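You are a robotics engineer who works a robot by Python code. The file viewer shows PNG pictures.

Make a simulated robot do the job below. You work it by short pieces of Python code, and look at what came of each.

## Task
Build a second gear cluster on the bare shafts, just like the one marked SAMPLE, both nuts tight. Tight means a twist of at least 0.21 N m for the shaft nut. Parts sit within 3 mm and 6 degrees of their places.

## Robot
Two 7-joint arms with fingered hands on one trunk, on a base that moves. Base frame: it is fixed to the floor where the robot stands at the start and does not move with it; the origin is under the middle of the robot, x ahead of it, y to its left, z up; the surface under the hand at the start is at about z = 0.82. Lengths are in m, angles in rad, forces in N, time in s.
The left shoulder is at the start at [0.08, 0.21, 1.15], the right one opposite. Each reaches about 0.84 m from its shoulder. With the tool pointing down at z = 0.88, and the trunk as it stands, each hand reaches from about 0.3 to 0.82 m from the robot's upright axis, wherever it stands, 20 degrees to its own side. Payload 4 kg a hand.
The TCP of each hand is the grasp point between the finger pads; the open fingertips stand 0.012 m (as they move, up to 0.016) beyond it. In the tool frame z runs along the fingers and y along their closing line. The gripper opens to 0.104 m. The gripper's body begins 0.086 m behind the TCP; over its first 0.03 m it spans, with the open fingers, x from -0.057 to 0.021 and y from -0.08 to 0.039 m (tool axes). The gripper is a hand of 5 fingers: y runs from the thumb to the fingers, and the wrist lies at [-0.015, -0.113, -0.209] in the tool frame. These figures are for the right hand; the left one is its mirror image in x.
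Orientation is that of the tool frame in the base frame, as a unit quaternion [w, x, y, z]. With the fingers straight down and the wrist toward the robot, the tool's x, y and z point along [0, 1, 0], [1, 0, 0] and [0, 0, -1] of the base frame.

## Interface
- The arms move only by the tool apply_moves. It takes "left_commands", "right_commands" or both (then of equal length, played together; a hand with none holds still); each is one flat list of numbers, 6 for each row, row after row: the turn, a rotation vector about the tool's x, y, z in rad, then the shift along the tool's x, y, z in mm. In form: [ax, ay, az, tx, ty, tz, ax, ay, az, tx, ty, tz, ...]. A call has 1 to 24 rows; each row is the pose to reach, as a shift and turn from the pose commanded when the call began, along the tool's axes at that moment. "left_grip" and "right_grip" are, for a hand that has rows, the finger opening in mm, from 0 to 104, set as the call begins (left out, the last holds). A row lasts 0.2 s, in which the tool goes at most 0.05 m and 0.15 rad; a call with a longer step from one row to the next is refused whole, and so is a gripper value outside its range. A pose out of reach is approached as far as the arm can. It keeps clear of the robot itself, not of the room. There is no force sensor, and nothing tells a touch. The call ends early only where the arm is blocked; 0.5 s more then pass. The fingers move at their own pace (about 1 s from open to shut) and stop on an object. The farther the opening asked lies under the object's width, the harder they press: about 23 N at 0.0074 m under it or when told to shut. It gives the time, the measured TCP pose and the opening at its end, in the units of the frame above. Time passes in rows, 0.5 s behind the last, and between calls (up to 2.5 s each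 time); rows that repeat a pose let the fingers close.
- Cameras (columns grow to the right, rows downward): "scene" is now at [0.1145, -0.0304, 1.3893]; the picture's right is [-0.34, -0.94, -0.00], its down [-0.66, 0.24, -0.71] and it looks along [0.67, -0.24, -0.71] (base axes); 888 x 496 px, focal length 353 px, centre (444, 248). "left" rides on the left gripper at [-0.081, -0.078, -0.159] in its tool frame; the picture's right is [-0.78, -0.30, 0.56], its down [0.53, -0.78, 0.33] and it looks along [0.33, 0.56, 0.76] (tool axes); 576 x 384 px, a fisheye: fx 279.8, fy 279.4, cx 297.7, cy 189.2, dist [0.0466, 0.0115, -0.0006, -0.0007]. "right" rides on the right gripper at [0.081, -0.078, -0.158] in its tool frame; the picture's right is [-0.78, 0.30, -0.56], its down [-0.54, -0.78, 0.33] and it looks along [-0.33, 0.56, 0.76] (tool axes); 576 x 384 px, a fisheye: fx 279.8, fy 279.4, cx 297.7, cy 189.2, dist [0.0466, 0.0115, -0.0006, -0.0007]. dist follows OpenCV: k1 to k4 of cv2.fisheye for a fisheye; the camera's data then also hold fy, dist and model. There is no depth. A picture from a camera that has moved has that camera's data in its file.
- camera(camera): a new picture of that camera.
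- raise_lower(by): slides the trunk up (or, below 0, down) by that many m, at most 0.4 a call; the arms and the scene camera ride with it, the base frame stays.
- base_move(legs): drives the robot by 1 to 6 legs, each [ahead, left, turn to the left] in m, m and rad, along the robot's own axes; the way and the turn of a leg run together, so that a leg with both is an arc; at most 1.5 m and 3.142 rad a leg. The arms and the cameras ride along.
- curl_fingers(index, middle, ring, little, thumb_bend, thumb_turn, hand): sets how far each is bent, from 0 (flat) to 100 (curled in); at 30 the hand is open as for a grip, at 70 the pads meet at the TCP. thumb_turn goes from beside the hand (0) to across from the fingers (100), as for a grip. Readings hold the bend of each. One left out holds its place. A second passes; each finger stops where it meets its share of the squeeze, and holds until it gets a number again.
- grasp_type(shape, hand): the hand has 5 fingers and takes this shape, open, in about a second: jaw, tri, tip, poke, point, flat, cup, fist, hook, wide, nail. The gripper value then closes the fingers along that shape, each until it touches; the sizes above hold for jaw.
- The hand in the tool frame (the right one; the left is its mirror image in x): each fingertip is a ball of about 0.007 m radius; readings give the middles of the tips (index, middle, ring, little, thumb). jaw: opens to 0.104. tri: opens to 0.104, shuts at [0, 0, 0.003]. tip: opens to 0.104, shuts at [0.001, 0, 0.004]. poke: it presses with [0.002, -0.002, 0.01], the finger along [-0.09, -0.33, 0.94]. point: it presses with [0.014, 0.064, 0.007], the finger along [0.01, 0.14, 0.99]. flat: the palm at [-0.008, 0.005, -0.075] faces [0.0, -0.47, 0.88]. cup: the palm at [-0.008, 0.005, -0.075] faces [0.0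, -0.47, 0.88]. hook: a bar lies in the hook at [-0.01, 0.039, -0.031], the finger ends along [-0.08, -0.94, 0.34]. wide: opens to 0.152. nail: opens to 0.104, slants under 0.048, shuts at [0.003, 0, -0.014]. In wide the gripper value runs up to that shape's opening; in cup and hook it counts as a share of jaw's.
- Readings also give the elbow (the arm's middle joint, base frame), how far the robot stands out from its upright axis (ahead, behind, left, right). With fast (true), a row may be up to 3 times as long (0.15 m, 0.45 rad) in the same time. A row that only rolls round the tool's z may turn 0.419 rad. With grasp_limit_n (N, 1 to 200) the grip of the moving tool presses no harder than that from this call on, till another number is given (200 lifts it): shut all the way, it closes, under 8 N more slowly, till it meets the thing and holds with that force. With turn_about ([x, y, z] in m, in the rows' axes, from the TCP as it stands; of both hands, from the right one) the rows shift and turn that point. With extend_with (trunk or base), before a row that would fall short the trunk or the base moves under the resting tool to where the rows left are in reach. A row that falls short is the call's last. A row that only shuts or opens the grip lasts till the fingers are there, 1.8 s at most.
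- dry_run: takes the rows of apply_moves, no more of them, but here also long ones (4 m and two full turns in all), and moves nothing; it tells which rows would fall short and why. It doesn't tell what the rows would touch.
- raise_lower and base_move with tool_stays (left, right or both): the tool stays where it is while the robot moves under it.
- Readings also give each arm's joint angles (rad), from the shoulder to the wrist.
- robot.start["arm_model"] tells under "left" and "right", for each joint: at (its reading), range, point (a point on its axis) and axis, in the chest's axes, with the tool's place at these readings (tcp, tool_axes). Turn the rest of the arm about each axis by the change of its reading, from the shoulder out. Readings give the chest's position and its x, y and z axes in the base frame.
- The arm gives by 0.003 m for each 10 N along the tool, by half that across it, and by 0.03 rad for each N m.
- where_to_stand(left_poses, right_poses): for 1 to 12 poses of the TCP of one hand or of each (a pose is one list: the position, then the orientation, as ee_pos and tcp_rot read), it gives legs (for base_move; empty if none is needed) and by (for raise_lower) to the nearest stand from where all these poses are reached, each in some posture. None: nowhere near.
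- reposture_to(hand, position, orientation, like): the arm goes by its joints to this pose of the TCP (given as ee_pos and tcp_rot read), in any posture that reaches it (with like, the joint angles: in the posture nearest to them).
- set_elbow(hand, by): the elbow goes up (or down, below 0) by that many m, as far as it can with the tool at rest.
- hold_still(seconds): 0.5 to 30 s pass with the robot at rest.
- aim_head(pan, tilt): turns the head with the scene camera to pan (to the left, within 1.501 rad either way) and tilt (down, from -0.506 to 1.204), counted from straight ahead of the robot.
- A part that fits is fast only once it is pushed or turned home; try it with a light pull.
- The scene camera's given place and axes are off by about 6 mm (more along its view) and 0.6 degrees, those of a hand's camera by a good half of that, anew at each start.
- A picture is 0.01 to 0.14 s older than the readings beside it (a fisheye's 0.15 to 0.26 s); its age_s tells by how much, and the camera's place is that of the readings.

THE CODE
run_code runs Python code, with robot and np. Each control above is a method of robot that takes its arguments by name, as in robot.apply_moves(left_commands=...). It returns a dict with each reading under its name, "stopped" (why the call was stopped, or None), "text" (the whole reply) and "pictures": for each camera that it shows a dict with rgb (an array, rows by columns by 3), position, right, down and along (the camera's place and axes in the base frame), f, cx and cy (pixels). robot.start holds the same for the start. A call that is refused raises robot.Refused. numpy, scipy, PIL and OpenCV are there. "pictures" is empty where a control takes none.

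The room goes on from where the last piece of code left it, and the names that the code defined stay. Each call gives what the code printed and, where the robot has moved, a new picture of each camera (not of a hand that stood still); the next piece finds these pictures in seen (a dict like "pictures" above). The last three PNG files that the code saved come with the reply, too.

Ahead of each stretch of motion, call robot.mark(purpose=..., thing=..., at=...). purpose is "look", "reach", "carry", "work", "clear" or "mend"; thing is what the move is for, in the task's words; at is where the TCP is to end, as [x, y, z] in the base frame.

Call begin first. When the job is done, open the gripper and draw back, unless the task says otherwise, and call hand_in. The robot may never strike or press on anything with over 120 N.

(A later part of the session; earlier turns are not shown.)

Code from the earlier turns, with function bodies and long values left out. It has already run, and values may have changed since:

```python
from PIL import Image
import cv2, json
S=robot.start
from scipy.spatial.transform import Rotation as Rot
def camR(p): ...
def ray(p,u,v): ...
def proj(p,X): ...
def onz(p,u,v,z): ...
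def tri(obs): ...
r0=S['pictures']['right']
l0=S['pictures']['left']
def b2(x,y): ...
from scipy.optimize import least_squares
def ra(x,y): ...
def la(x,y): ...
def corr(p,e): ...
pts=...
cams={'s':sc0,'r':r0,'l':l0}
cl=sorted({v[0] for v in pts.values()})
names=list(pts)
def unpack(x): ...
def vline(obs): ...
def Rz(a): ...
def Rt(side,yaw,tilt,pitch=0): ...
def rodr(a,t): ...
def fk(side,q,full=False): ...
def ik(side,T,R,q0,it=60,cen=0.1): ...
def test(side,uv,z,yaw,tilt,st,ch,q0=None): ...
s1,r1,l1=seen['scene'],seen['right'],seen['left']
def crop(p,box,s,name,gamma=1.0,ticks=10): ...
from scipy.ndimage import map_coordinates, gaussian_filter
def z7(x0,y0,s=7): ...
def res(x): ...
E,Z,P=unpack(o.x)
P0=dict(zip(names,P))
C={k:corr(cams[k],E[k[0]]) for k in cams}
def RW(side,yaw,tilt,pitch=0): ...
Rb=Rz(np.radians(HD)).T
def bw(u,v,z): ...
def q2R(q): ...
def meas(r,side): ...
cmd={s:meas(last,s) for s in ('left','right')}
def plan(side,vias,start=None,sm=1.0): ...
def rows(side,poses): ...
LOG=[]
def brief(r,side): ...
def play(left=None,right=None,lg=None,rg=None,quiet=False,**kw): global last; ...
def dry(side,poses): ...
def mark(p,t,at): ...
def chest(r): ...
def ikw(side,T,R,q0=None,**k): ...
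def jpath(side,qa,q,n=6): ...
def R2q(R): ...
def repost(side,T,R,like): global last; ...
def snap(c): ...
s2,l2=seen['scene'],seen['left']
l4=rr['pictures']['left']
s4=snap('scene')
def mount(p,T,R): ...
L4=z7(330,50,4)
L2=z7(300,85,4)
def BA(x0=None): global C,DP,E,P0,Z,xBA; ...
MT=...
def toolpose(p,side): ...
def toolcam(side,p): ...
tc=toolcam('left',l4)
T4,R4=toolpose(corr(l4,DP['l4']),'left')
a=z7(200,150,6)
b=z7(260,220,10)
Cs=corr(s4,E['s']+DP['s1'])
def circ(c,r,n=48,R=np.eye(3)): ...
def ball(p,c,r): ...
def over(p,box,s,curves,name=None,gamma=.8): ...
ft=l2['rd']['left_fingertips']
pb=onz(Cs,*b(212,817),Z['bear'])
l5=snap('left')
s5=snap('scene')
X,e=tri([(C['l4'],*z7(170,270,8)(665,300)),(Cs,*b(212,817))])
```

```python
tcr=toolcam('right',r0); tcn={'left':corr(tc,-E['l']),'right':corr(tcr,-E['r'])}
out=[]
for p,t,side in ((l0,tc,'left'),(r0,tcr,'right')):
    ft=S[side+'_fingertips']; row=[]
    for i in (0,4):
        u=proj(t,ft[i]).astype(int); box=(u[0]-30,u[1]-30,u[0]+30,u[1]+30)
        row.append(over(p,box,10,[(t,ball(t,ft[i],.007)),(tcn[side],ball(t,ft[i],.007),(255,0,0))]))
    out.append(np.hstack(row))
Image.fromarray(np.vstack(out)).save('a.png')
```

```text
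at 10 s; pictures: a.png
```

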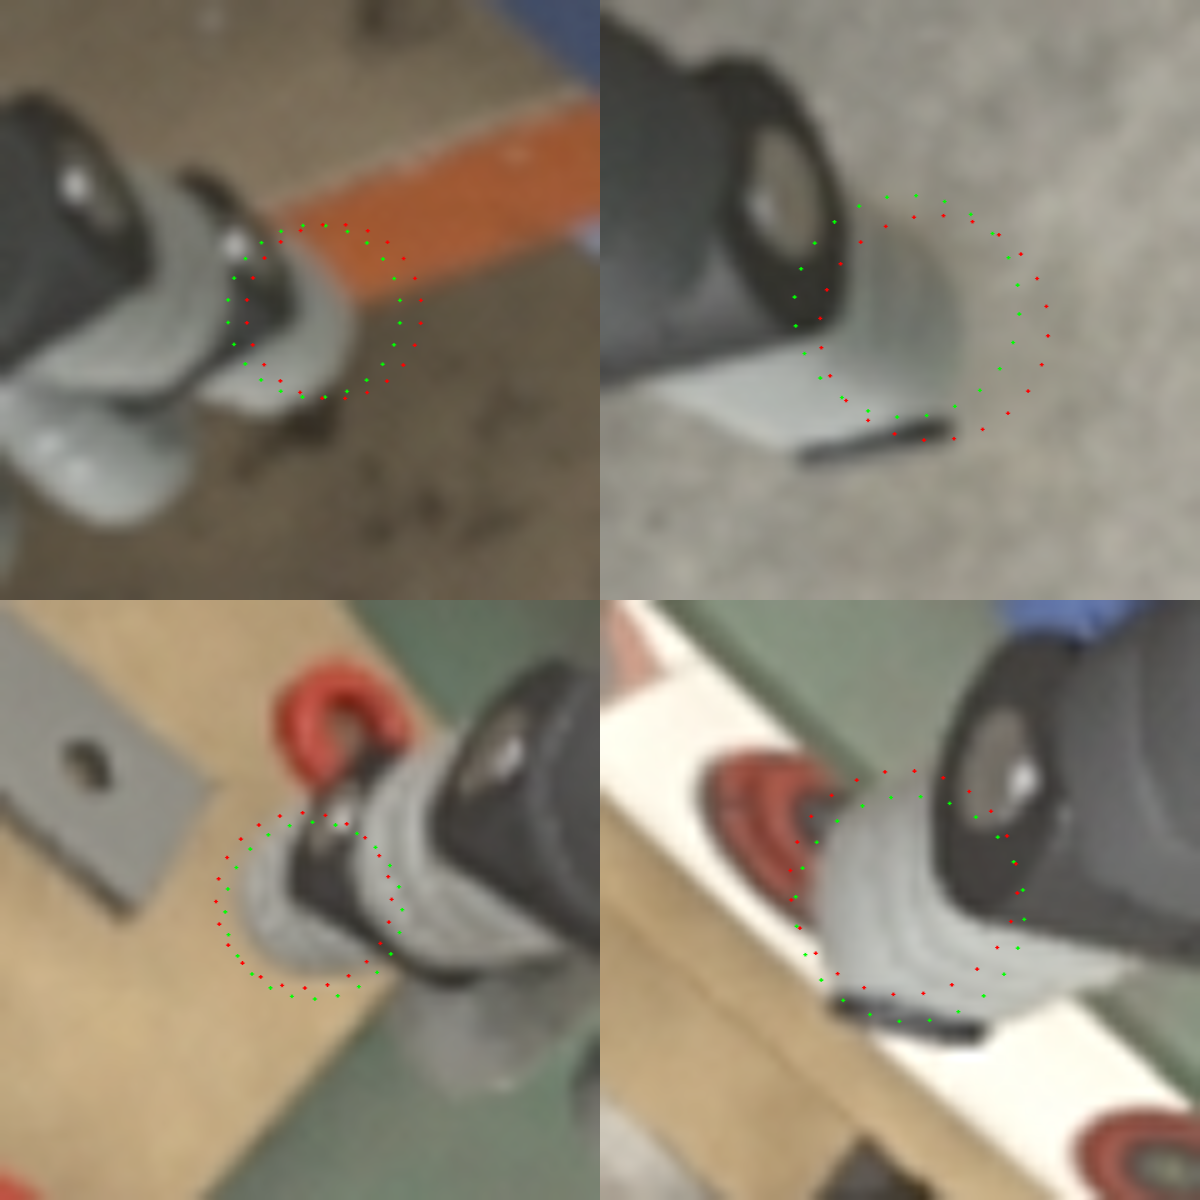

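```python
MT={'left':(np.array([-0.081,-0.078,-0.1585]),Rot.from_rotvec([-0.6755,-0.6715,-2.5067]).as_matrix()),'right':(np.array([0.081,-0.078,-0.1585]),Rot.from_rotvec([-0.6755,0.6715,2.5067]).as_matrix())}
TOBS=[]
for p,t,side,cs in ((l0,tc,'left',[(274,330),(262,320)]),(r0,tcr,'right',[(318,294),(315,297)])):
    ft=S[side+'_fingertips']
    for i,c_ in zip((0,4),cs):
        u=proj(t,ft[i]).astype(int); TOBS.append((side[0],side[0],np.array(ft[i]),z7(u[0]-30,u[1]-30,10)(*c_),0.7))
cams['s2']=s2
crop(s2,(270,175,340,250),14,'a.png',.8); crop(s4,(290,245,340,305),18,'b.png',.8);
print(l2['rd']['left_fingertips'],S['right_fingertips'])
crop(s1,(800,165,888,240),12,'c.png',.8);
```

```text
[[-0.0002, 0.0579, 0.0016], [0.0097, -0.004, -0.047], [0.0248, -0.0073, -0.0548], [0.0361, -0.0074, -0.0621], [-0.0007, -0.0608, 0.0026]] [[0.0058, 0.0575, 0.0025], [-0.0115, 0.0595, 0.0033], [-0.0285, 0.0593, -0.0003], [-0.0431, 0.0571, -0.0191], [0.0003, -0.0593, 0.0026]]
at 10 s; pictures: a.png, b.png, c.png
```

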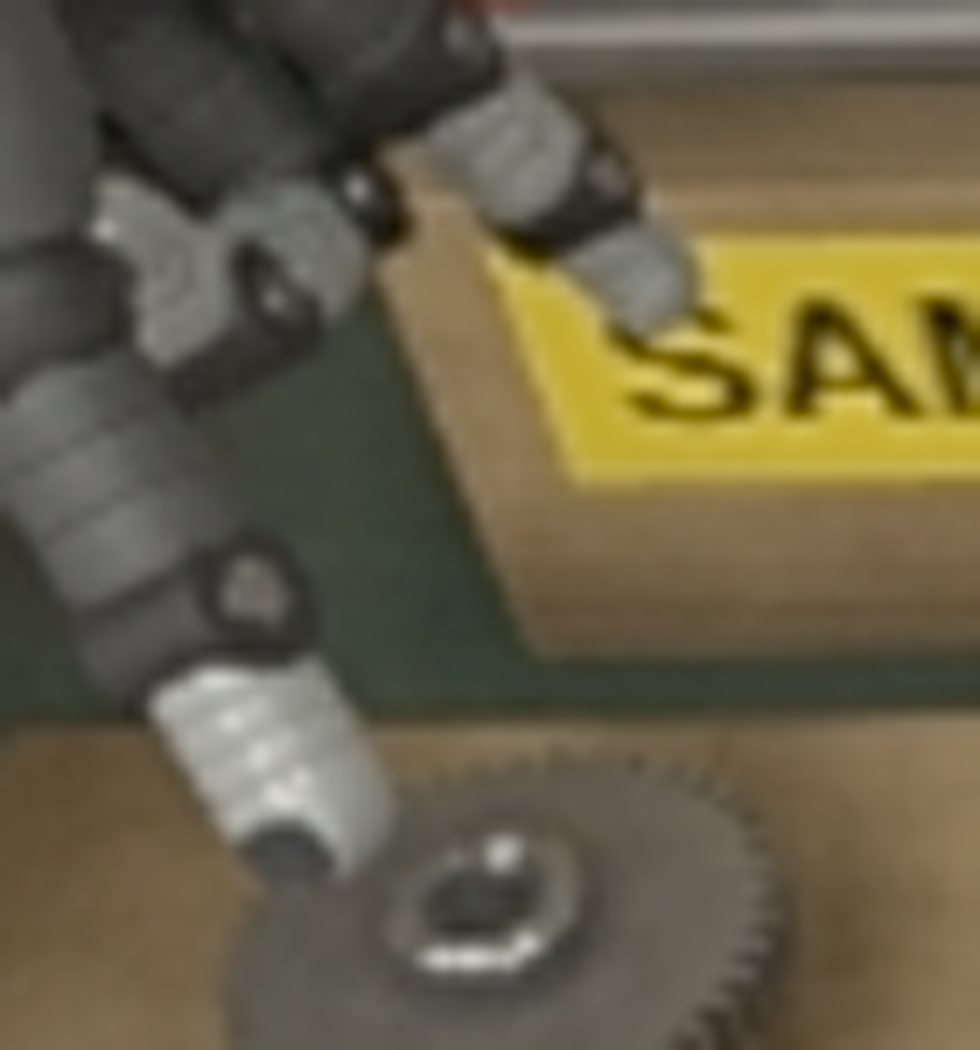

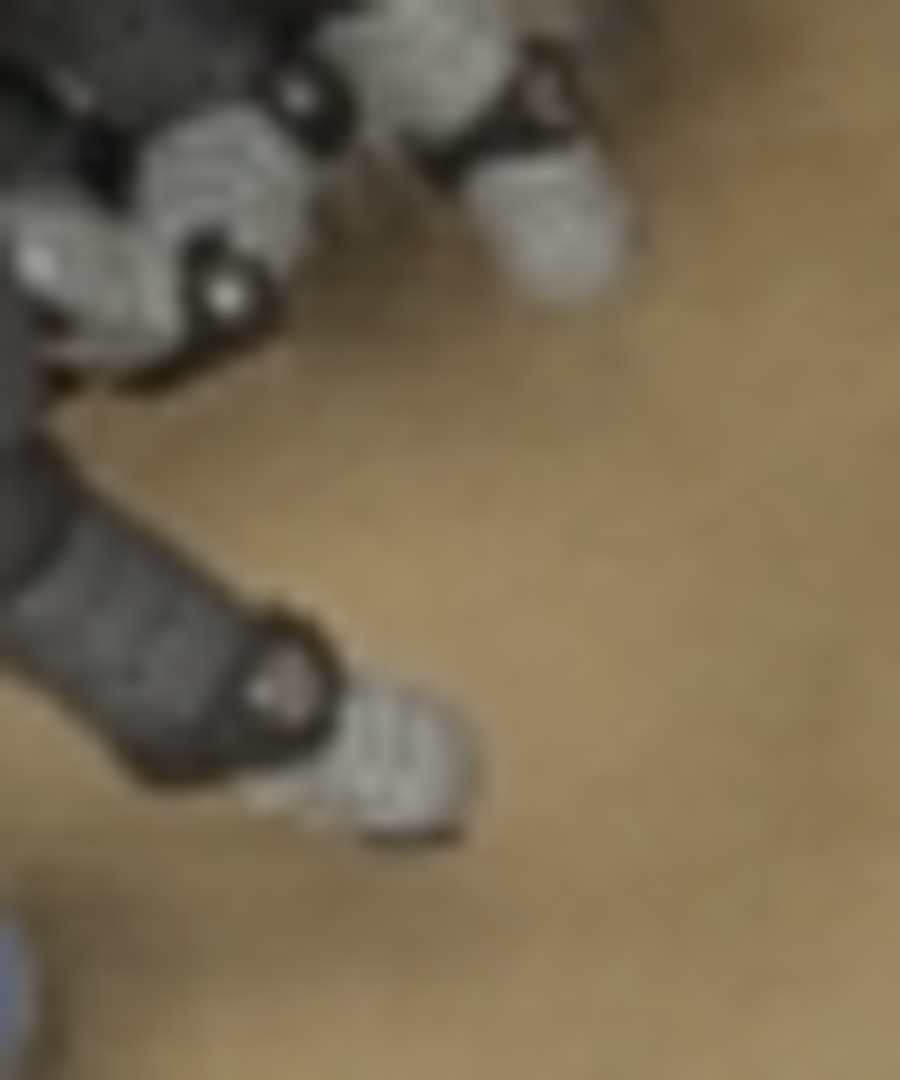

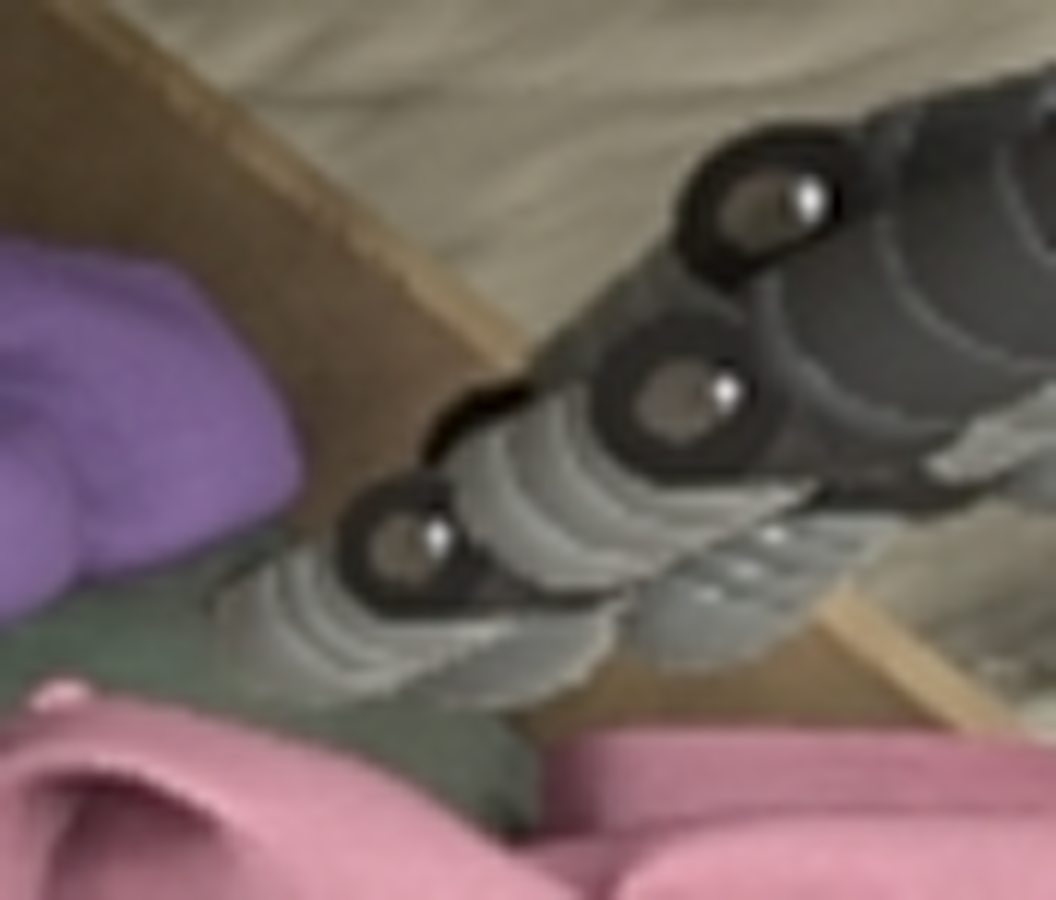

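```python
ft=l2['rd']['left_fingertips']
TOBS+=[('s2','l2',np.array(ft[0]),z7(270,175,14)(647,285),0.6),('s2','l2',np.array(ft[4]),z7(270,175,14)(320,815),0.6),('s1','r1',np.array(S['right_fingertips'][0]),z7(800,165,12)(305,625),1.0)]
SIDE={'l':'left','r':'right'}
for n in names:
    for c,uv in list(pts[n][1]):
        if c=='s1' and n in('K1','brassL','G1','K2','G2','brassR','red1','red4','maintop','laytop'): pts[n][1].append(('s2',uv))
def BA(show=True):
    global E,Z,P0,C,DP,xBA
    ck=list(cams); n0=18+len(cl); n1=n0+2*len(names)
    def un(x):
        E={k:x[6*i:6*i+6] for i,k in enumerate('srl')}
        return E,dict(zip(cl,x[18:n0])),x[n0:n1].reshape(-1,2),dict(zip(ck,x[n1:].reshape(-1,6)))
    ob={c:[(i,pts[n][0],uv) for i,n in enumerate(names) for cc,uv in pts[n][1] if cc==c] for c in ck}
    def tres(E,D):
        r=[]
        for c,h,X,uv,sg in TOBS:
            T,R=toolpose(corr(cams[h],D[h]),SIDE[h[0]]); r.append((proj(corr(cams[c],E[c[0]]+D[c]),T+R@X)-uv)/sg)
        return r
    def res(x):
        E,Z,P,D=un(x); r=[]
        for c in ck:
            if ob[c]:
                X=np.array([[*P[i],Z[k]] for i,k,uv in ob[c]]); r.append(((proj(corr(cams[c],E[c[0]]+D[c]),X)-[o[2] for o in ob[c]])/0.3).ravel())
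            r.append(D[c]/np.array([.0008]*3+[.002]*3))
        r.append(E['s']/np.array([.004,.004,.01,.007,.007,.007]))
        for k in 'rl': r.append(E[k]/np.array([.002,.002,.005,.004,.004,.004]))
        return np.concatenate(r+tres(E,D))
    x0=np.r_[E['s'],E['r'],E['l'],[Z.get(c,.85) for c in cl],np.ravel([P0[n] for n in names]),np.ravel([DP.get(c,np.zeros(6)) for c in ck])]
    o=least_squares(res,x0,x_scale=0.01,loss='soft_l1',f_scale=2,max_nfev=25); E,Z,P,DP=un(o.x); P0=dict(zip(names,P))
    C={c:corr(cams[c],E[c[0]]+DP[c]) for c in ck}
    sd=np.sqrt(np.diag(np.linalg.inv(o.jac.T@o.jac)))
    print('rms',np.sqrt(np.mean(o.fun**2)));print(E);print('sd',sd[:18]);print({k:round(float(v),4) for k,v in Z.items()},sd[18:n0])
    print('tips',np.round(tres(E,DP),1).tolist())
    if show:
        for c in ck: print(c,DP[c])
BA()
Cs=corr(s4,E['s']+DP['s2']); pb=onz(Cs,*b(212,817),Z['bear']); print(pb,P0['nutL'],P0['main0'],P0['maintop'],P0['lay0'],P0['laytop'])
T4,R4=toolpose(corr(l4,DP['l4']),'left'); print(T4,cmd['left'][0])
for n,u,v in [('itip',(517,320),z7(290,245,18)(560,235)),('thtip',(700,820),z7(290,245,18)(398,758))]:
    X,e=tri([(C['l4'],*a(*u)),(Cs,*v)]); print(n,R4.T@(X-T4),X[2],e)
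```

```text
rms 0.7605380599923263
{'s': array([ 0.0008,  0.0003, -0.0153, -0.0078, -0.0095,  0.015 ]), 'r': array([-0.0004, -0.0004,  0.0023, -0.0035, -0.0039,  0.002 ]), 'l': array([ 0.0019, -0.0006, -0.0017,  0.    ,  0.0067,  0.0021])}
sd [0.0014 0.0012 0.001  0.002  0.0021 0.0016 0.0005 0.0007 0.0009 0.0022 0.0021 0.0017 0.0005 0.0006 0.0008 0.0019 0.0019 0.0016]
{'b': 0.8309, 'base': 0.8483, 'bear': 0.8437, 'br': 0.8424, 'brass': 0.8412, 'hub': 0.8593, 'nut': 0.8438, 'red': 0.8405, 'top': 1.0279} [0.0013 0.0011 0.0012 0.0012 0.0011 0.0011 0.0013 0.0011 0.0009]
tips [[0.2, -1.0], [-0.2, 0.1], [-0.3, 0.1], [-0.2, -0.5], [-0.0, 0.5], [0.3, 1.1], [2.0, 0.1]]
s [-0.0002 -0.0002 -0.001  -0.0021  0.0003 -0.0014]
r [ 0.0003 -0.0004 -0.0002 -0.0001 -0.0007 -0.0005]
l [ 0.      0.0002 -0.0004 -0.0005  0.0012 -0.001 ]
s1 [-0.      0.0002  0.0004  0.0004 -0.0007  0.001 ]
r1 [-0.0004  0.0001  0.0005 -0.0004 -0.0005  0.0006]
l1 [ 0.0002 -0.0001 -0.0001  0.0009  0.0005 -0.0002]
l2 [ 0.0008 -0.001   0.0006 -0.0001  0.0013  0.0006]
l4 [-0.0012  0.0009 -0.0005 -0.0009 -0.0023  0.001 ]
s4 [ 0. -0. -0.  0. -0.  0.]
s2 [ 0.0002  0.0001  0.0004  0.0009 -0.0002  0.0013]
[0.7398 0.1571 0.8437] [0.7699 0.1909] [ 0.6006 -0.0992] [ 0.5999 -0.0993] [ 0.5787 -0.1613] [ 0.5786 -0.1623]
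[0.75   0.0787 0.888 ] [0.7511 0.0766 0.89  ]
itip [-0.0028  0.0323 -0.0011] 0.8904726198961365 [array([ 0.2, -1.8]), array([-0.3,  0.6])]
thtip [-0.0019 -0.0353  0.0006] 0.8883876305555262 [array([-0.1,  0.2]), array([ 0.1, -0.1])]
at 10 s; pictures: none, as the robot has not moved
```

```python
ZB=0.831
PC={'left':np.array([-0.0005,-0.0013,0.003]),'right':np.array([0.0005,-0.0013,0.003])}
def tcp_for(side,X,R): return np.asarray(X,float)-R@PC[side]
P0['bearLnew']=pb[:2]
R=RW('left',0,30)
mark('reach','bearing for the MAIN shaft',tcp_for('left',[*pb[:2],ZB+.008],R))
play(left=plan('left',[(tcp_for('left',[*(pb[:2]*.85+.15*cmd['left'][0][:2]),ZB+.05],R),R,.035),(tcp_for('left',[*pb[:2],ZB+.032],R),R,.015)]))
```

```text
left t 11.6 pos [0.7413 0.1593 0.8655] d_mm [-0.4  0.8  0.2] drot [-0.27 -0.04 -0.09] grip 0.0546 
  tips [0.0005, 0.0351, 0.0041] [-0.0003, -0.0368, 0.0039] q [1.269, 0.695, -0.923, 1.557, 1.157, -1.37, -0.002] elbow(b) [0.2651 0.4575 0.9117] chest z 1.149
at 12 s; pictures: scene, left
```

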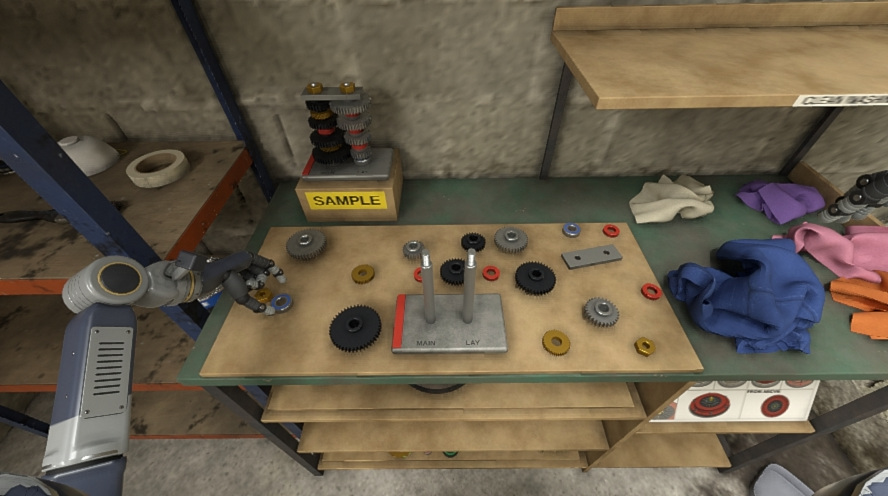

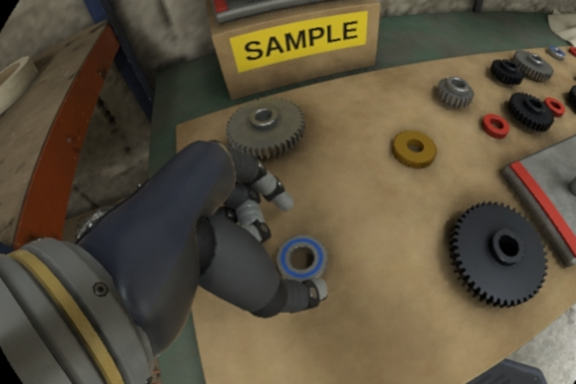

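```python
def cam(p,side): return corr(p,E[side[0]])
def edgepts(p,X,Xo,rad=2.5,ch=None,sign=0,sig=0.6):
    u=proj(p,X); n=proj(p,Xo)-u
    t=np.roll(u,-1,0)-np.roll(u,1,0); nn=np.stack([t[:,1],-t[:,0]],1); nn/=np.linalg.norm(nn,axis=1)[:,None]+1e-9; nn*=np.sign((nn*n).sum(1))[:,None]
    im=p['rgb'].astype(np.float32)
    if ch is not None: im=(im@np.array(ch,np.float32))[...,None]
    s=np.arange(-rad-.5,rad+.51,.25); G=u[:,None]+nn[:,None]*s[None,:,None]
    pr=np.stack([map_coordinates(cv2.GaussianBlur(im[...,k],(0,0),sig),[G[...,1],G[...,0]],order=3,mode='nearest',prefilter=False) for k in range(im.shape[2])],-1)
    g=pr[:,4:]-pr[:,:-4]; g=g[...,0]*sign if sign else np.linalg.norm(g,axis=2); s=s[2:-2]
    i=g.argmax(1); ok=(i>0)&(i<len(s)-1); i=np.clip(i,1,len(s)-2); k=np.arange(len(u))
    a_,b_,c_=g[k,i-1],g[k,i],g[k,i+1]; d=s[i]+.25*.5*(a_-c_)/np.minimum(a_-2*b_+c_,-1e-6)
    ok&=(u[:,0]>2)&(u[:,0]<im.shape[1]-3)&(u[:,1]>2)&(u[:,1]<im.shape[0]-3)
    return u+nn*d[:,None],nn,np.where(ok,b_,0)
BLUE=(-1,0,1);RED=(1,-1,0);GREY=(1/3,1/3,1/3);YEL=(.5,.5,-1)
def fitc(p,c,specs,free='xy',rads=(4,2.5,1.5,1.5),Rn=np.eye(3),n=72,minf=.35,axis=None):
    # specs: (radius, dz, part('all','far','near'), channel, sign outward)
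    c=np.array(c,float); rs=np.array([s[0] for s in specs],float); r_init=rs.copy()
    for rad in rads:
        ob=[]
        for j,(r_,dz,part,ch,sg) in enumerate(specs):
            cc=c+Rn[:,2]*dz; X=circ(cc,rs[j],n,Rn); e,nn,w=edgepts(p,X,circ(cc,rs[j]+.001,n,Rn),rad,ch,sg)
            f=((X-cc)*(p['position']-X)).sum(1)
            m=np.ones(n,bool) if part=='all' else (f<0 if part=='far' else f>0)
            if m.any(): m&=w>max(2,minf*np.percentile(w[m],75))
            ob.append((m,e,nn))
        def un(x):
            c2=c+np.r_[x[:2],x[2] if 'z' in free else 0]; return c2,rs+(x[3:] if 'r' in free else 0)
        def f(x):
            c2,r2=un(x); return np.concatenate([((proj(p,circ(c2+Rn[:,2]*specs[j][1],r2[j],n,Rn))-e)*nn).sum(1)[m] for j,(m,e,nn) in enumerate(ob)]+[x*20])
        o=least_squares(f,np.zeros(3+len(rs)),x_scale=1e-3,loss='cauchy',f_scale=.3*rad/1.5); c,rs=un(o.x)
    cur=[(p,circ(c+Rn[:,2]*s[1],r_,36,Rn)) for s,r_ in zip(specs,rs)]+[(None,e[m],(255,0,255)) for m,e,nn in ob if m.any()]
    return c,rs,float(np.median(np.abs(o.fun))),cur
def around(p,c,h=32,s=8,cur=(),name=None,gamma=.8):
    u=proj(p,c).astype(int); H,W=p['rgb'].shape[:2]; x=int(np.clip(u[0],h,W-h));y=int(np.clip(u[1],h,H-h))
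    return over(p,(x-h,y-h,x+h,y+h),s,cur,name,gamma)
def save(ims,name='a.png'):
    H=max(i.shape[0] for i in ims); Image.fromarray(np.hstack([np.pad(i,((0,H-i.shape[0]),(0,0),(0,0))) for i in ims])).save(name)
l6=snap('left'); p=cam(l6,'left'); ims=[]
for nm,pp,c,sp in [('bear',p,[*pb[:2],Z['bear']],[(.0148,0,'all',BLUE,-1),(.0112,0,'all',BLUE,1)]),
   ('K1',C['l4'],[*P0['K1'],Z['hub']],[(.0085,0,'all',GREY,1),(.0135,0,'all',None,0)]),
   ('brass',C['l4'],[*P0['brassL'],Z['brass']],[(.0085,0,'near',YEL,1),(.021,0,'far',YEL,-1),(.0085,-.01,'far',YEL,1)]),
   ('red',C['l4'],[*P0['red3'],Z['red']],[(.0085,0,'near',RED,1),(.016,0,'far',RED,-1),(.016,-.01,'near',RED,-1)])]:
    c2,rs,e,cur=fitc(pp,c,sp,'xyr'); print(nm,c2,c2-c,rs,e); ims.append(around(pp,c2,32,6,cur))
save(ims)
print(toolpose(l6,'left')[0],cmd['left'][0])
```

```text
bear [0.7375 0.1613 0.8437] [-0.0023  0.0041  0.    ] [0.016  0.0126] 0.05516854608900468
K1 [0.6324 0.0324 0.8593] [0.     0.0004 0.    ] [0.0095 0.0144] 0.12542325084744357
brass [ 0.7583 -0.002   0.8412] [-0.0004  0.0002  0.    ] [0.0088 0.0223 0.0104] 0.0772231744658739
red [ 0.7159 -0.1167  0.8405] [ 0.     -0.0001  0.    ] [0.0091 0.017  0.0156] 0.06863798175908734
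[0.7422 0.1597 0.864 ] [0.7417 0.1585 0.8653]
at 12 s; pictures: a.png
```

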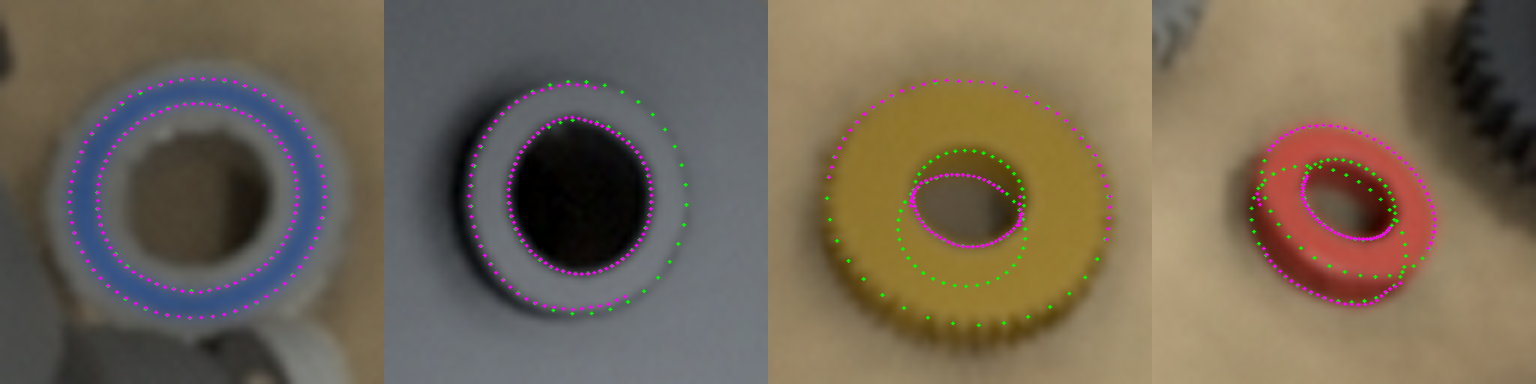

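```python
SP={'bear':[(.016,0,'all',BLUE,-1),(.0126,0,'all',BLUE,1)]}
c2,rs,e,cur=fitc(p,[*pb[:2],ZB+.012],SP['bear'],'xy')
Tp,Rp=toolpose(l6,'left'); R=cmd['left'][1]
off=cmd['left'][0]-Tp; off[2]*=.5
G=tcp_for('left',[*c2[:2],ZB+.008],R)+off; print(c2,G)
mark('reach','bearing for the MAIN shaft',G)
play(left=plan('left',[(G+[0,0,.010],R,.012),(G,R,.008)]))
l7=snap('left')
mark('carry','bearing for the MAIN shaft',G+[0,0,.04])
play(left=[cmd['left']],lg=0)
l8=snap('left')
play(left=plan('left',[(G+[0,0,.01],R,.008),(G+[0,0,.04],R,.02)]))
l9=snap('left')
save([crop(x,(250,190,360,320),4,None,.8) for x in (l7,l8,l9)])
```

```text
[0.7378 0.1611 0.843 ] [0.7391 0.1614 0.842 ]
left t 12.7 pos [0.7379 0.1636 0.8457] d_mm [-1.2  2.2  3.7] drot [-0.25 -0.02 -0.  ] grip 0.0544 
  tips [0.0005, 0.0351, 0.0041] [-0.0017, -0.036, 0.003] q [1.288, 0.649, -0.934, 1.532, 1.138, -1.349, -0.059] elbow(b) [0.2595 0.4509 0.9047] chest z 1.1496  
left t 13.6 pos [0.7374 0.1637 0.8455] d_mm [-1.7  2.3  3.5] drot [-0.18  0.02 -0.12] grip 0.0438 
  tips [0.0002, 0.0266, 0.0034] [-0.0014, -0.0328, 0.003] q [1.288, 0.649, -0.934, 1.532, 1.138, -1.349, -0.058] elbow(b) [0.2595 0.4509 0.9047] chest z 1.1495  
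left t 14.9 pos [0.7381 0.1612 0.8818] d_mm [-1.  -0.2 -0.2] drot [ 0.06 -0.08 -0.02] grip 0.017 
  tips [-0.0008, 0.0062, 0.0044] [-0.0004, -0.0312, 0.0028] q [1.262, 0.714, -0.894, 1.583, 1.162, -1.41, 0.028] elbow(b) [0.2654 0.4602 0.9129] chest z 1.1503
at 15 s; pictures: scene, left, a.png
```

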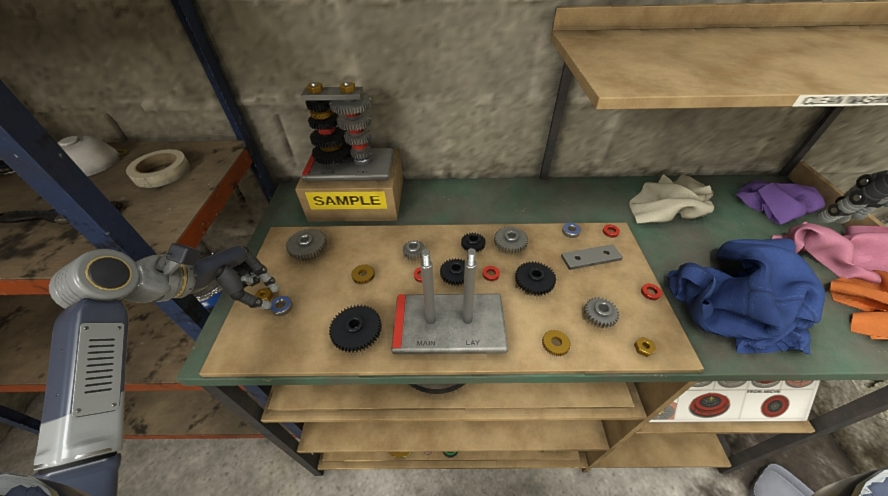

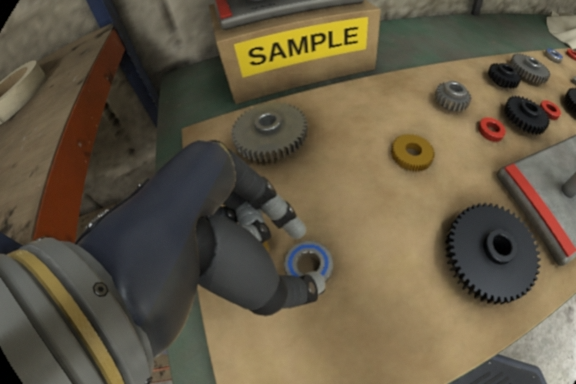

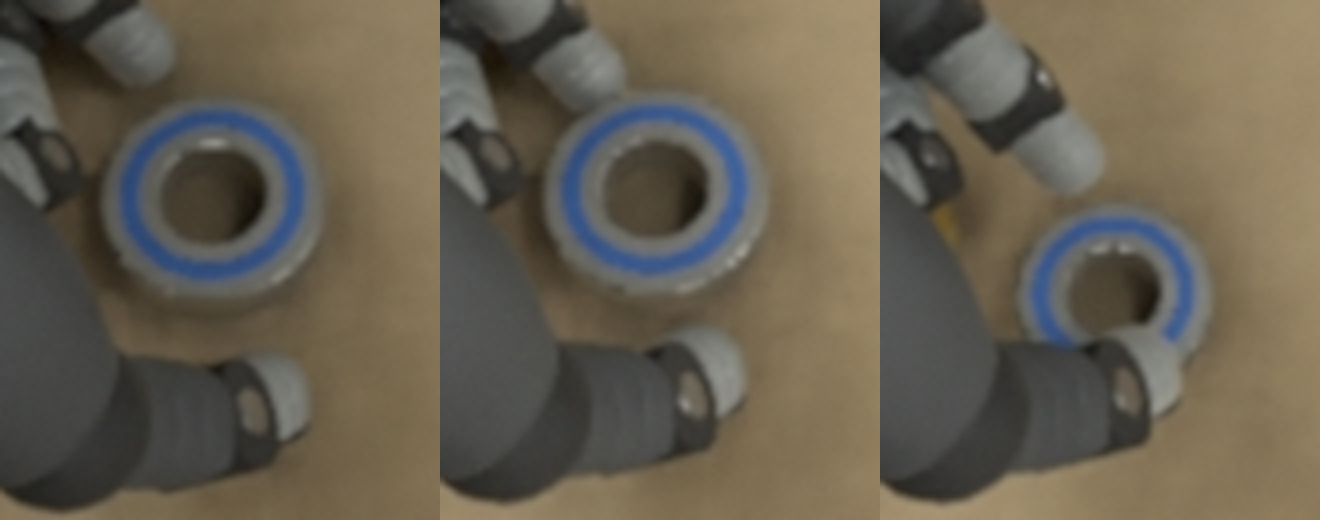

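```python
for r in LOG[-4:]: print(r['t'],r['left_fingertips'],r['left_bend'],r['left_ee_pos'])
for x in (l6,l7,l8,l9):
    pp=cam(x,'left'); c3,rs,e,cur=fitc(pp,c2,SP['bear'],'xyr'); print(c3,rs,toolpose(x,'left')[0])
s6=snap('scene'); l10=snap('left')
crop(s6,(210,240,310,330),11,'a.png',.7); crop(l10,(240,190,350,320),8,'b.png',.7);
```

```text
11.6 [[0.0005, 0.0351, 0.0041], [0.0086, -0.0042, -0.0462], [0.0248, -0.0065, -0.0547], [0.0359, -0.0081, -0.0626], [-0.0003, -0.0368, 0.0039]] [48.0, 93.0, 95.0, 96.0, 49.0, 100.0] [0.7413, 0.1593, 0.8655]
12.7 [[0.0005, 0.0351, 0.0041], [0.0086, -0.0042, -0.0462], [0.0248, -0.0065, -0.0547], [0.0359, -0.0081, -0.0626], [-0.0017, -0.036, 0.003]] [48.0, 93.0, 95.0, 96.0, 49.0, 100.0] [0.7379, 0.1636, 0.8457]
13.6 [[0.0002, 0.0266, 0.0034], [0.0086, -0.0042, -0.0462], [0.0248, -0.0065, -0.0547], [0.0359, -0.0081, -0.0626], [-0.0014, -0.0328, 0.003]] [54.0, 93.0, 95.0, 96.0, 52.0, 100.0] [0.7374, 0.1637, 0.8455]
14.9 [[-0.0008, 0.0062, 0.0044], [0.0086, -0.0042, -0.0462], [0.0248, -0.0065, -0.0547], [0.0359, -0.0081, -0.0626], [-0.0004, -0.0312, 0.0028]] [67.0, 93.0, 95.0, 96.0, 54.0, 100.0] [0.7381, 0.1612, 0.8818]
[0.7378 0.1611 0.843 ] [0.0161 0.0126] [0.7422 0.1597 0.864 ]
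[0.7393 0.1585 0.843 ] [0.0165 0.0131] [0.7391 0.1634 0.845 ]
[0.7395 0.1576 0.843 ] [0.0165 0.0131] [0.7386 0.1636 0.8449]
[0.7346 0.1588 0.843 ] [0.0166 0.0129] [0.7401 0.1614 0.8811]
at 16 s; pictures: a.png, b.png
```

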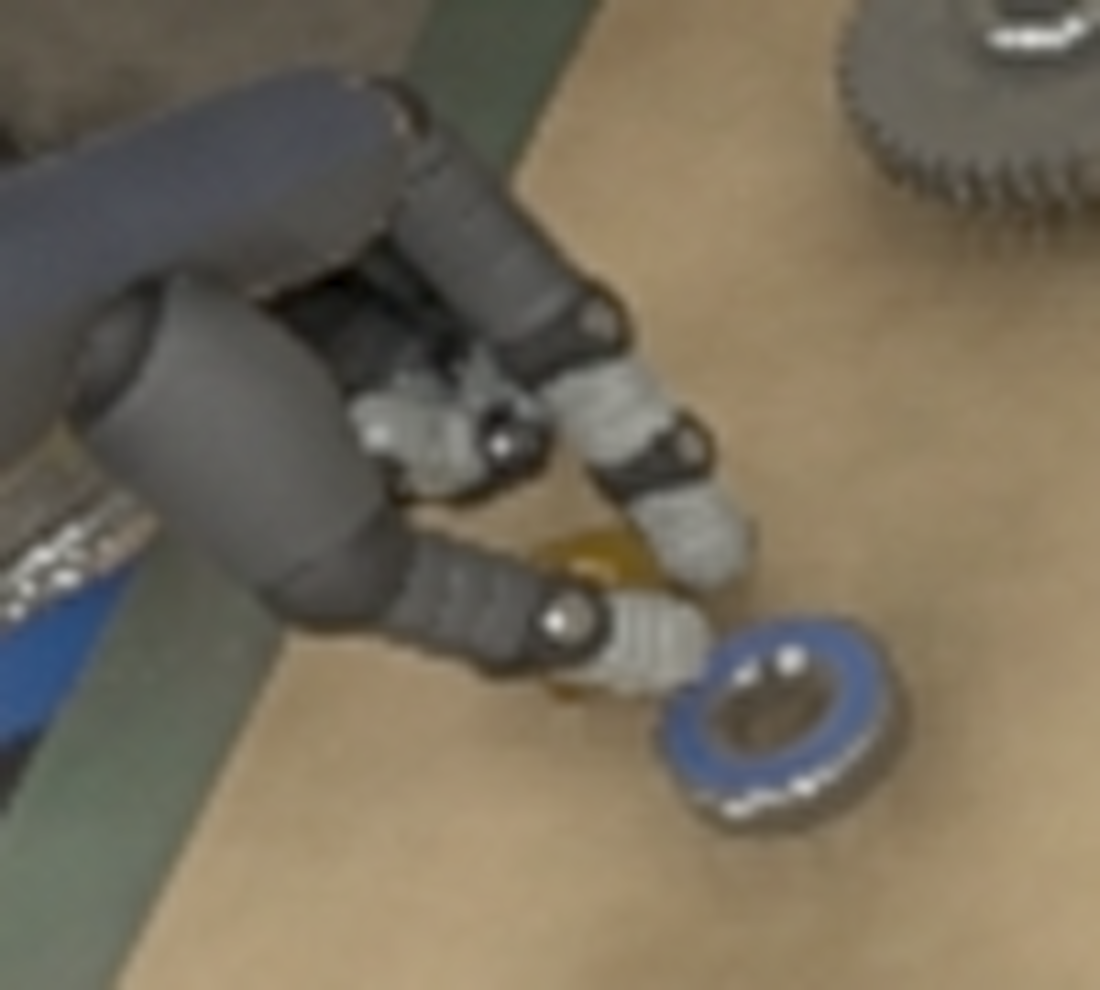

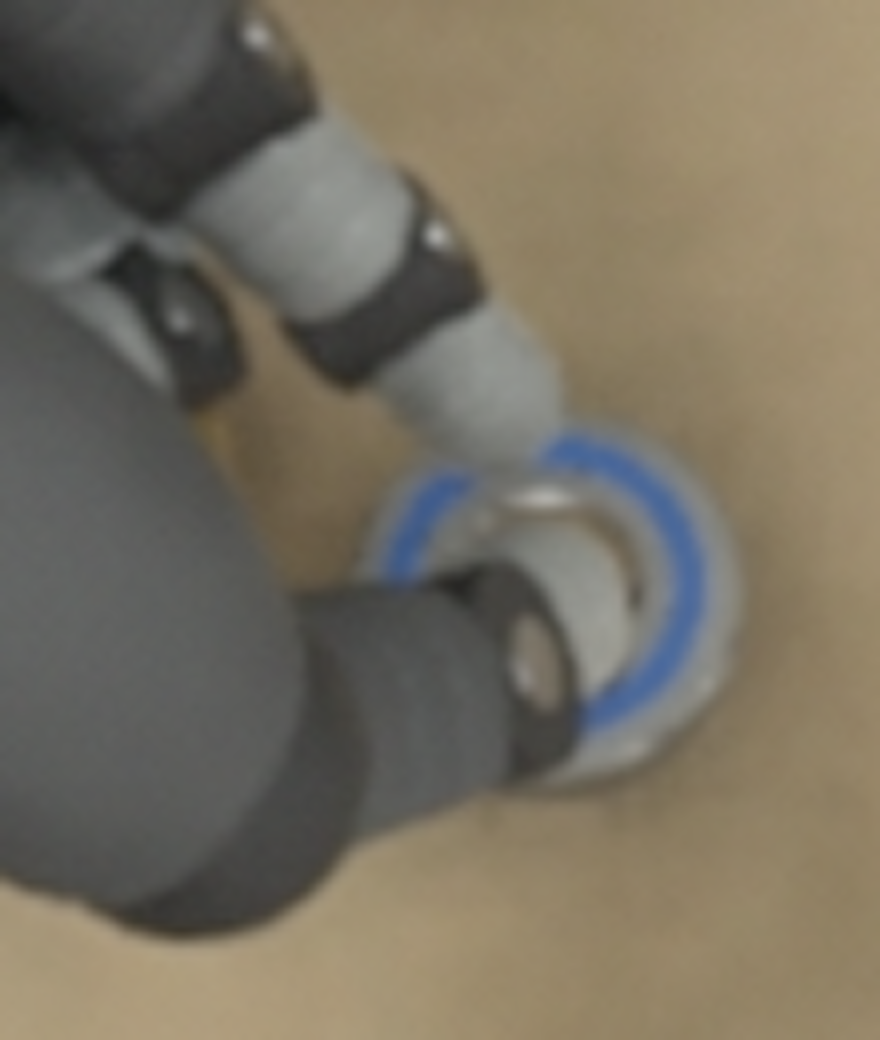

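```python
SP.update(K=[(.0095,0,'all',GREY,1)],brass=[(.0088,0,'near',YEL,1),(.0223,0,'far',YEL,-1)],red=[(.0091,0,'near',RED,1),(.0168,0,'far',RED,-1)])
def kind(n): return 'K' if n[0]=='K' else n[:-1] if n[:-1] in SP else None
def autoobs(key,p,ns,rads=(3,2,1.5,1.5),show=None):
    side=SIDE.get(key[0]); cams[key]=p; pp=corr(p,E[key[0]]+DP.get(key,np.zeros(6))); ims=[]
    for n in ns:
        c=np.r_[P0[n],Z[pts[n][0]]]; c2,rs,e,cur=fitc(pp,c,SP[kind(n)],'xy',rads=rads)
        pts[n][1][:]=[o for o in pts[n][1] if o[0]!=key]+[(key,tuple(proj(pp,c2)))]
        ims.append(around(pp,c2,26,4,cur))
    return np.hstack(ims)
cams.pop('s4',None)
ims=[autoobs('l6',l6,['K1','brassL','red3','K3','K4','red2']),autoobs('l8',l8,['K1','brassL','red3','K3','K4','red2']),autoobs('l4',l4,['K1','brassL','red3','K3','K4','red2'])]
Image.fromarray(np.vstack(ims)).save('a.png')
save([crop(x,(215,90,315,170),7,None) for x in (l6,l8)],'b.png')
```

```text
at 16 s; pictures: a.png, b.png
```

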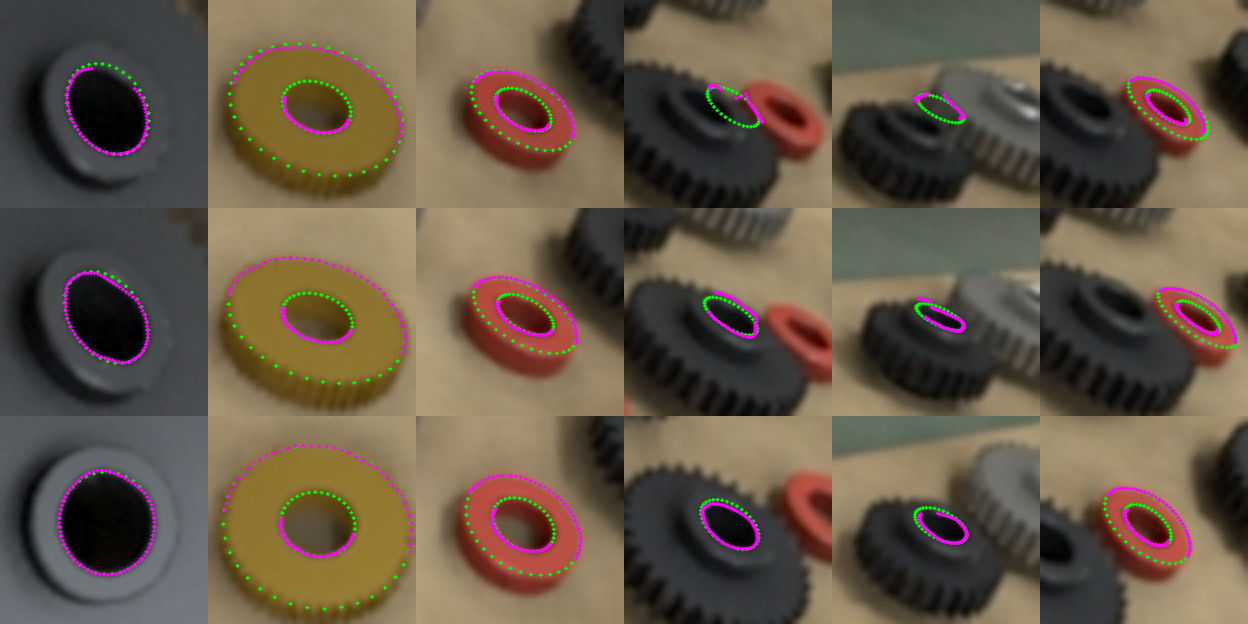

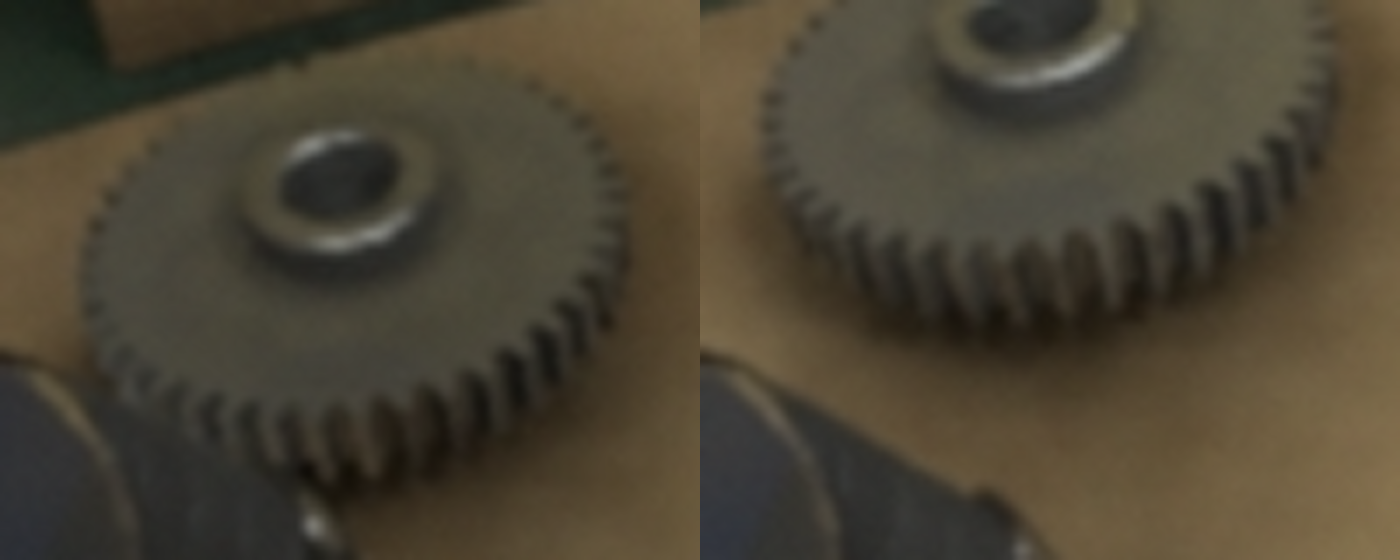

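```python
for n in ('K3','K4'): pts[n][1][:]=[o for o in pts[n][1] if o[0]!='l6']
g=z7(215,90,7); pts['G4'][1]+= [('l6',g(338,183)),('l8',g(333,14))]
BA(False)
for k in ('l2','l4','l6','l8'): print(k,DP[k],toolpose(corr(cams[k],DP[k]),'left')[0],toolpose(cams[k],'left')[0])
for k in ('l6','l8'):
    c3,rs,e,cur=fitc(C[k],c2,SP['bear'],'xyr'); print(c3,rs)
    print([(n,np.round(proj(C[k],[*P0[n],Z[pts[n][0]]])-uv,1).tolist()) for n in names for c,uv in pts[n][1] if c==k])
T8,R8=toolpose(corr(l8,DP['l8']),'left'); ft=LOG[-2]['left_fingertips']; print(T8+R8@ft[0],T8+R8@ft[4])
tc=toolcam('left',l8)
over(l8,(250,190,360,320),8,[(tc,ball(tc,ft[i],.007)) for i in (0,4)],'a.png');
```

```text
Traceback (most recent call last):
  File "code30", line 3, in <module>
    g=z7(215,90,7); pts['G4'][1]+= [('l6',g(338,183)),('l8',g(333,14))]
                    ~~~~~~~~~^^^
TypeError: 'tuple' object does not support item assignment
at 16 s; pictures: none, as the robot has not moved
```

```python
BA(False)
for k in ('l2','l4','l6','l8'): print(k,DP[k],toolpose(corr(cams[k],DP[k]),'left')[0],toolpose(cams[k],'left')[0])
for k in ('l6','l8'):
    c3,rs,e,cur=fitc(C[k],c2,SP['bear'],'xyr'); print(c3,rs)
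    print([(n,np.round(proj(C[k],[*P0[n],Z[pts[n][0]]])-uv,1).tolist()) for n in names for c,uv in pts[n][1] if c==k])
T8,R8=toolpose(corr(l8,DP['l8']),'left'); ft=LOG[-2]['left_fingertips']; print(T8+R8@ft[0],T8+R8@ft[4])
tc=toolcam('left',l8)
over(l8,(250,190,360,320),8,[(tc,ball(tc,ft[i],.007)) for i in (0,4)],'a.png');
```

```text
rms 0.8106757616870862
{'s': array([ 0.0007,  0.0003, -0.0155, -0.0084, -0.0097,  0.0148]), 'r': array([-0.0003, -0.0003,  0.0025, -0.0034, -0.0046,  0.002 ]), 'l': array([ 0.0019, -0.0009, -0.0018, -0.0011,  0.0068,  0.0027])}
sd [0.0014 0.0012 0.001  0.002  0.0021 0.0016 0.0005 0.0007 0.0009 0.0022 0.0021 0.0016 0.0004 0.0005 0.0008 0.0017 0.0017 0.0015]
{'b': 0.8305, 'base': 0.848, 'bear': 0.8433, 'br': 0.842, 'brass': 0.8406, 'hub': 0.8588, 'nut': 0.8434, 'red': 0.8403, 'top': 1.0276} [0.0012 0.001  0.0011 0.0011 0.001  0.0009 0.0012 0.001  0.0008]
tips [[0.2, -0.9], [-0.1, 0.2], [-0.2, -0.1], [-0.3, -0.5], [-0.1, 0.3], [0.3, 1.0], [2.1, 0.1]]
l2 [ 0.0004 -0.0007  0.0006  0.0003  0.0013  0.0001] [0.7519 0.0576 1.0292] [0.7515 0.0587 1.0295]
l4 [-0.0016  0.0012 -0.0001 -0.001  -0.0014  0.0015] [0.7502 0.079  0.8875] [0.75   0.0767 0.888 ]
l6 [ 0.0014 -0.0026 -0.0031  0.0023 -0.0001  0.0007] [0.7419 0.1578 0.8681] [0.7422 0.1597 0.864 ]
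l8 [-0.0004  0.0008  0.0009 -0.0016  0.      0.0008] [0.7386 0.1643 0.8436] [0.7386 0.1636 0.8449]
[0.7389 0.1586 0.843 ] [0.0164 0.0129]
[('brassL', [0.1, 0.0]), ('red2', [-0.4, 0.1]), ('red3', [0.1, 0.0]), ('K1', [0.2, 0.1]), ('G4', [-0.1, -0.4])]
[0.739  0.1586 0.843 ] [0.0164 0.013 ]
[('brassL', [0.0, -0.3]), ('red2', [-0.2, 0.1]), ('red3', [-0.1, 0.0]), ('K1', [-0.1, -0.1]), ('K3', [0.3, 0.1]), ('K4', [0.4, 0.0]), ('G4', [-0.1, 0.4])]
[0.7632 0.1541 0.8406] [0.7067 0.1725 0.8418]
at 16 s; pictures: a.png
```

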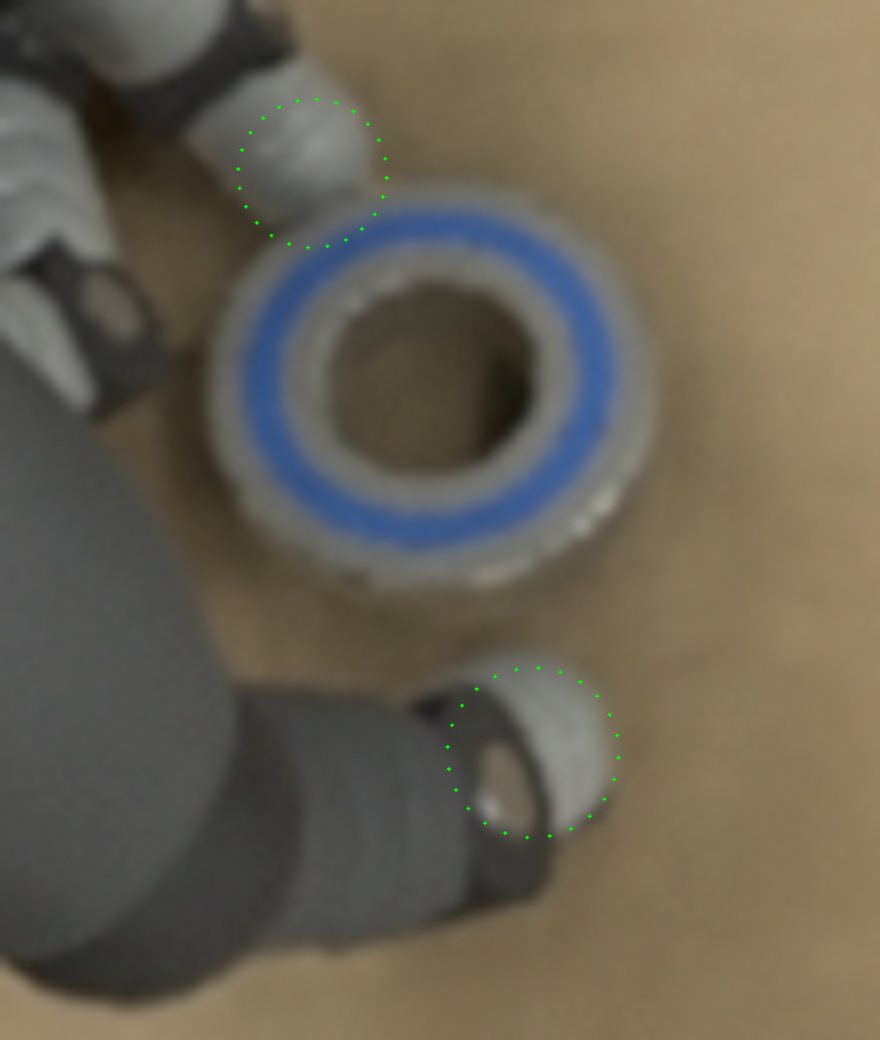

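```python
ims=[]
for k in ('l8','l6','l4'):
    row=[]
    for n,r_,hs in (('red3',.0165,(0,-.008)),('brassL',.0225,(0,-.008))):
        c=np.r_[P0[n],Z[pts[n][0]]]; row.append(around(C[k],c,28,7,[(C[k],circ(c+[0,0,h],r_,30)) for h in hs]))
    c=np.r_[P0['K1'],Z['hub']]; row.append(around(C[k],c,65,3,[(C[k],circ(c+[0,0,h],r_,50)) for h,r_ in ((0,.0145),(-.008,.0145),(-.008,.049),(-.026,.049))],gamma=.55))
    ims.append(np.hstack([np.pad(i,((0,392-i.shape[0]),(0,0),(0,0))) for i in row]))
Image.fromarray(np.vstack(ims)).save('a.png')
c=np.r_[P0['G4'],Z['hub']]
around(C['l8'],c+[0,0,-.015],55,9,[(C['l8'],circ(c+[0,0,h],r_,50)) for h,r_ in ((0,.0145),(-.008,.0145),(-.008,.042),(-.026,.042))],'b.png',gamma=.55);
```

```text
at 16 s; pictures: a.png, b.png
```

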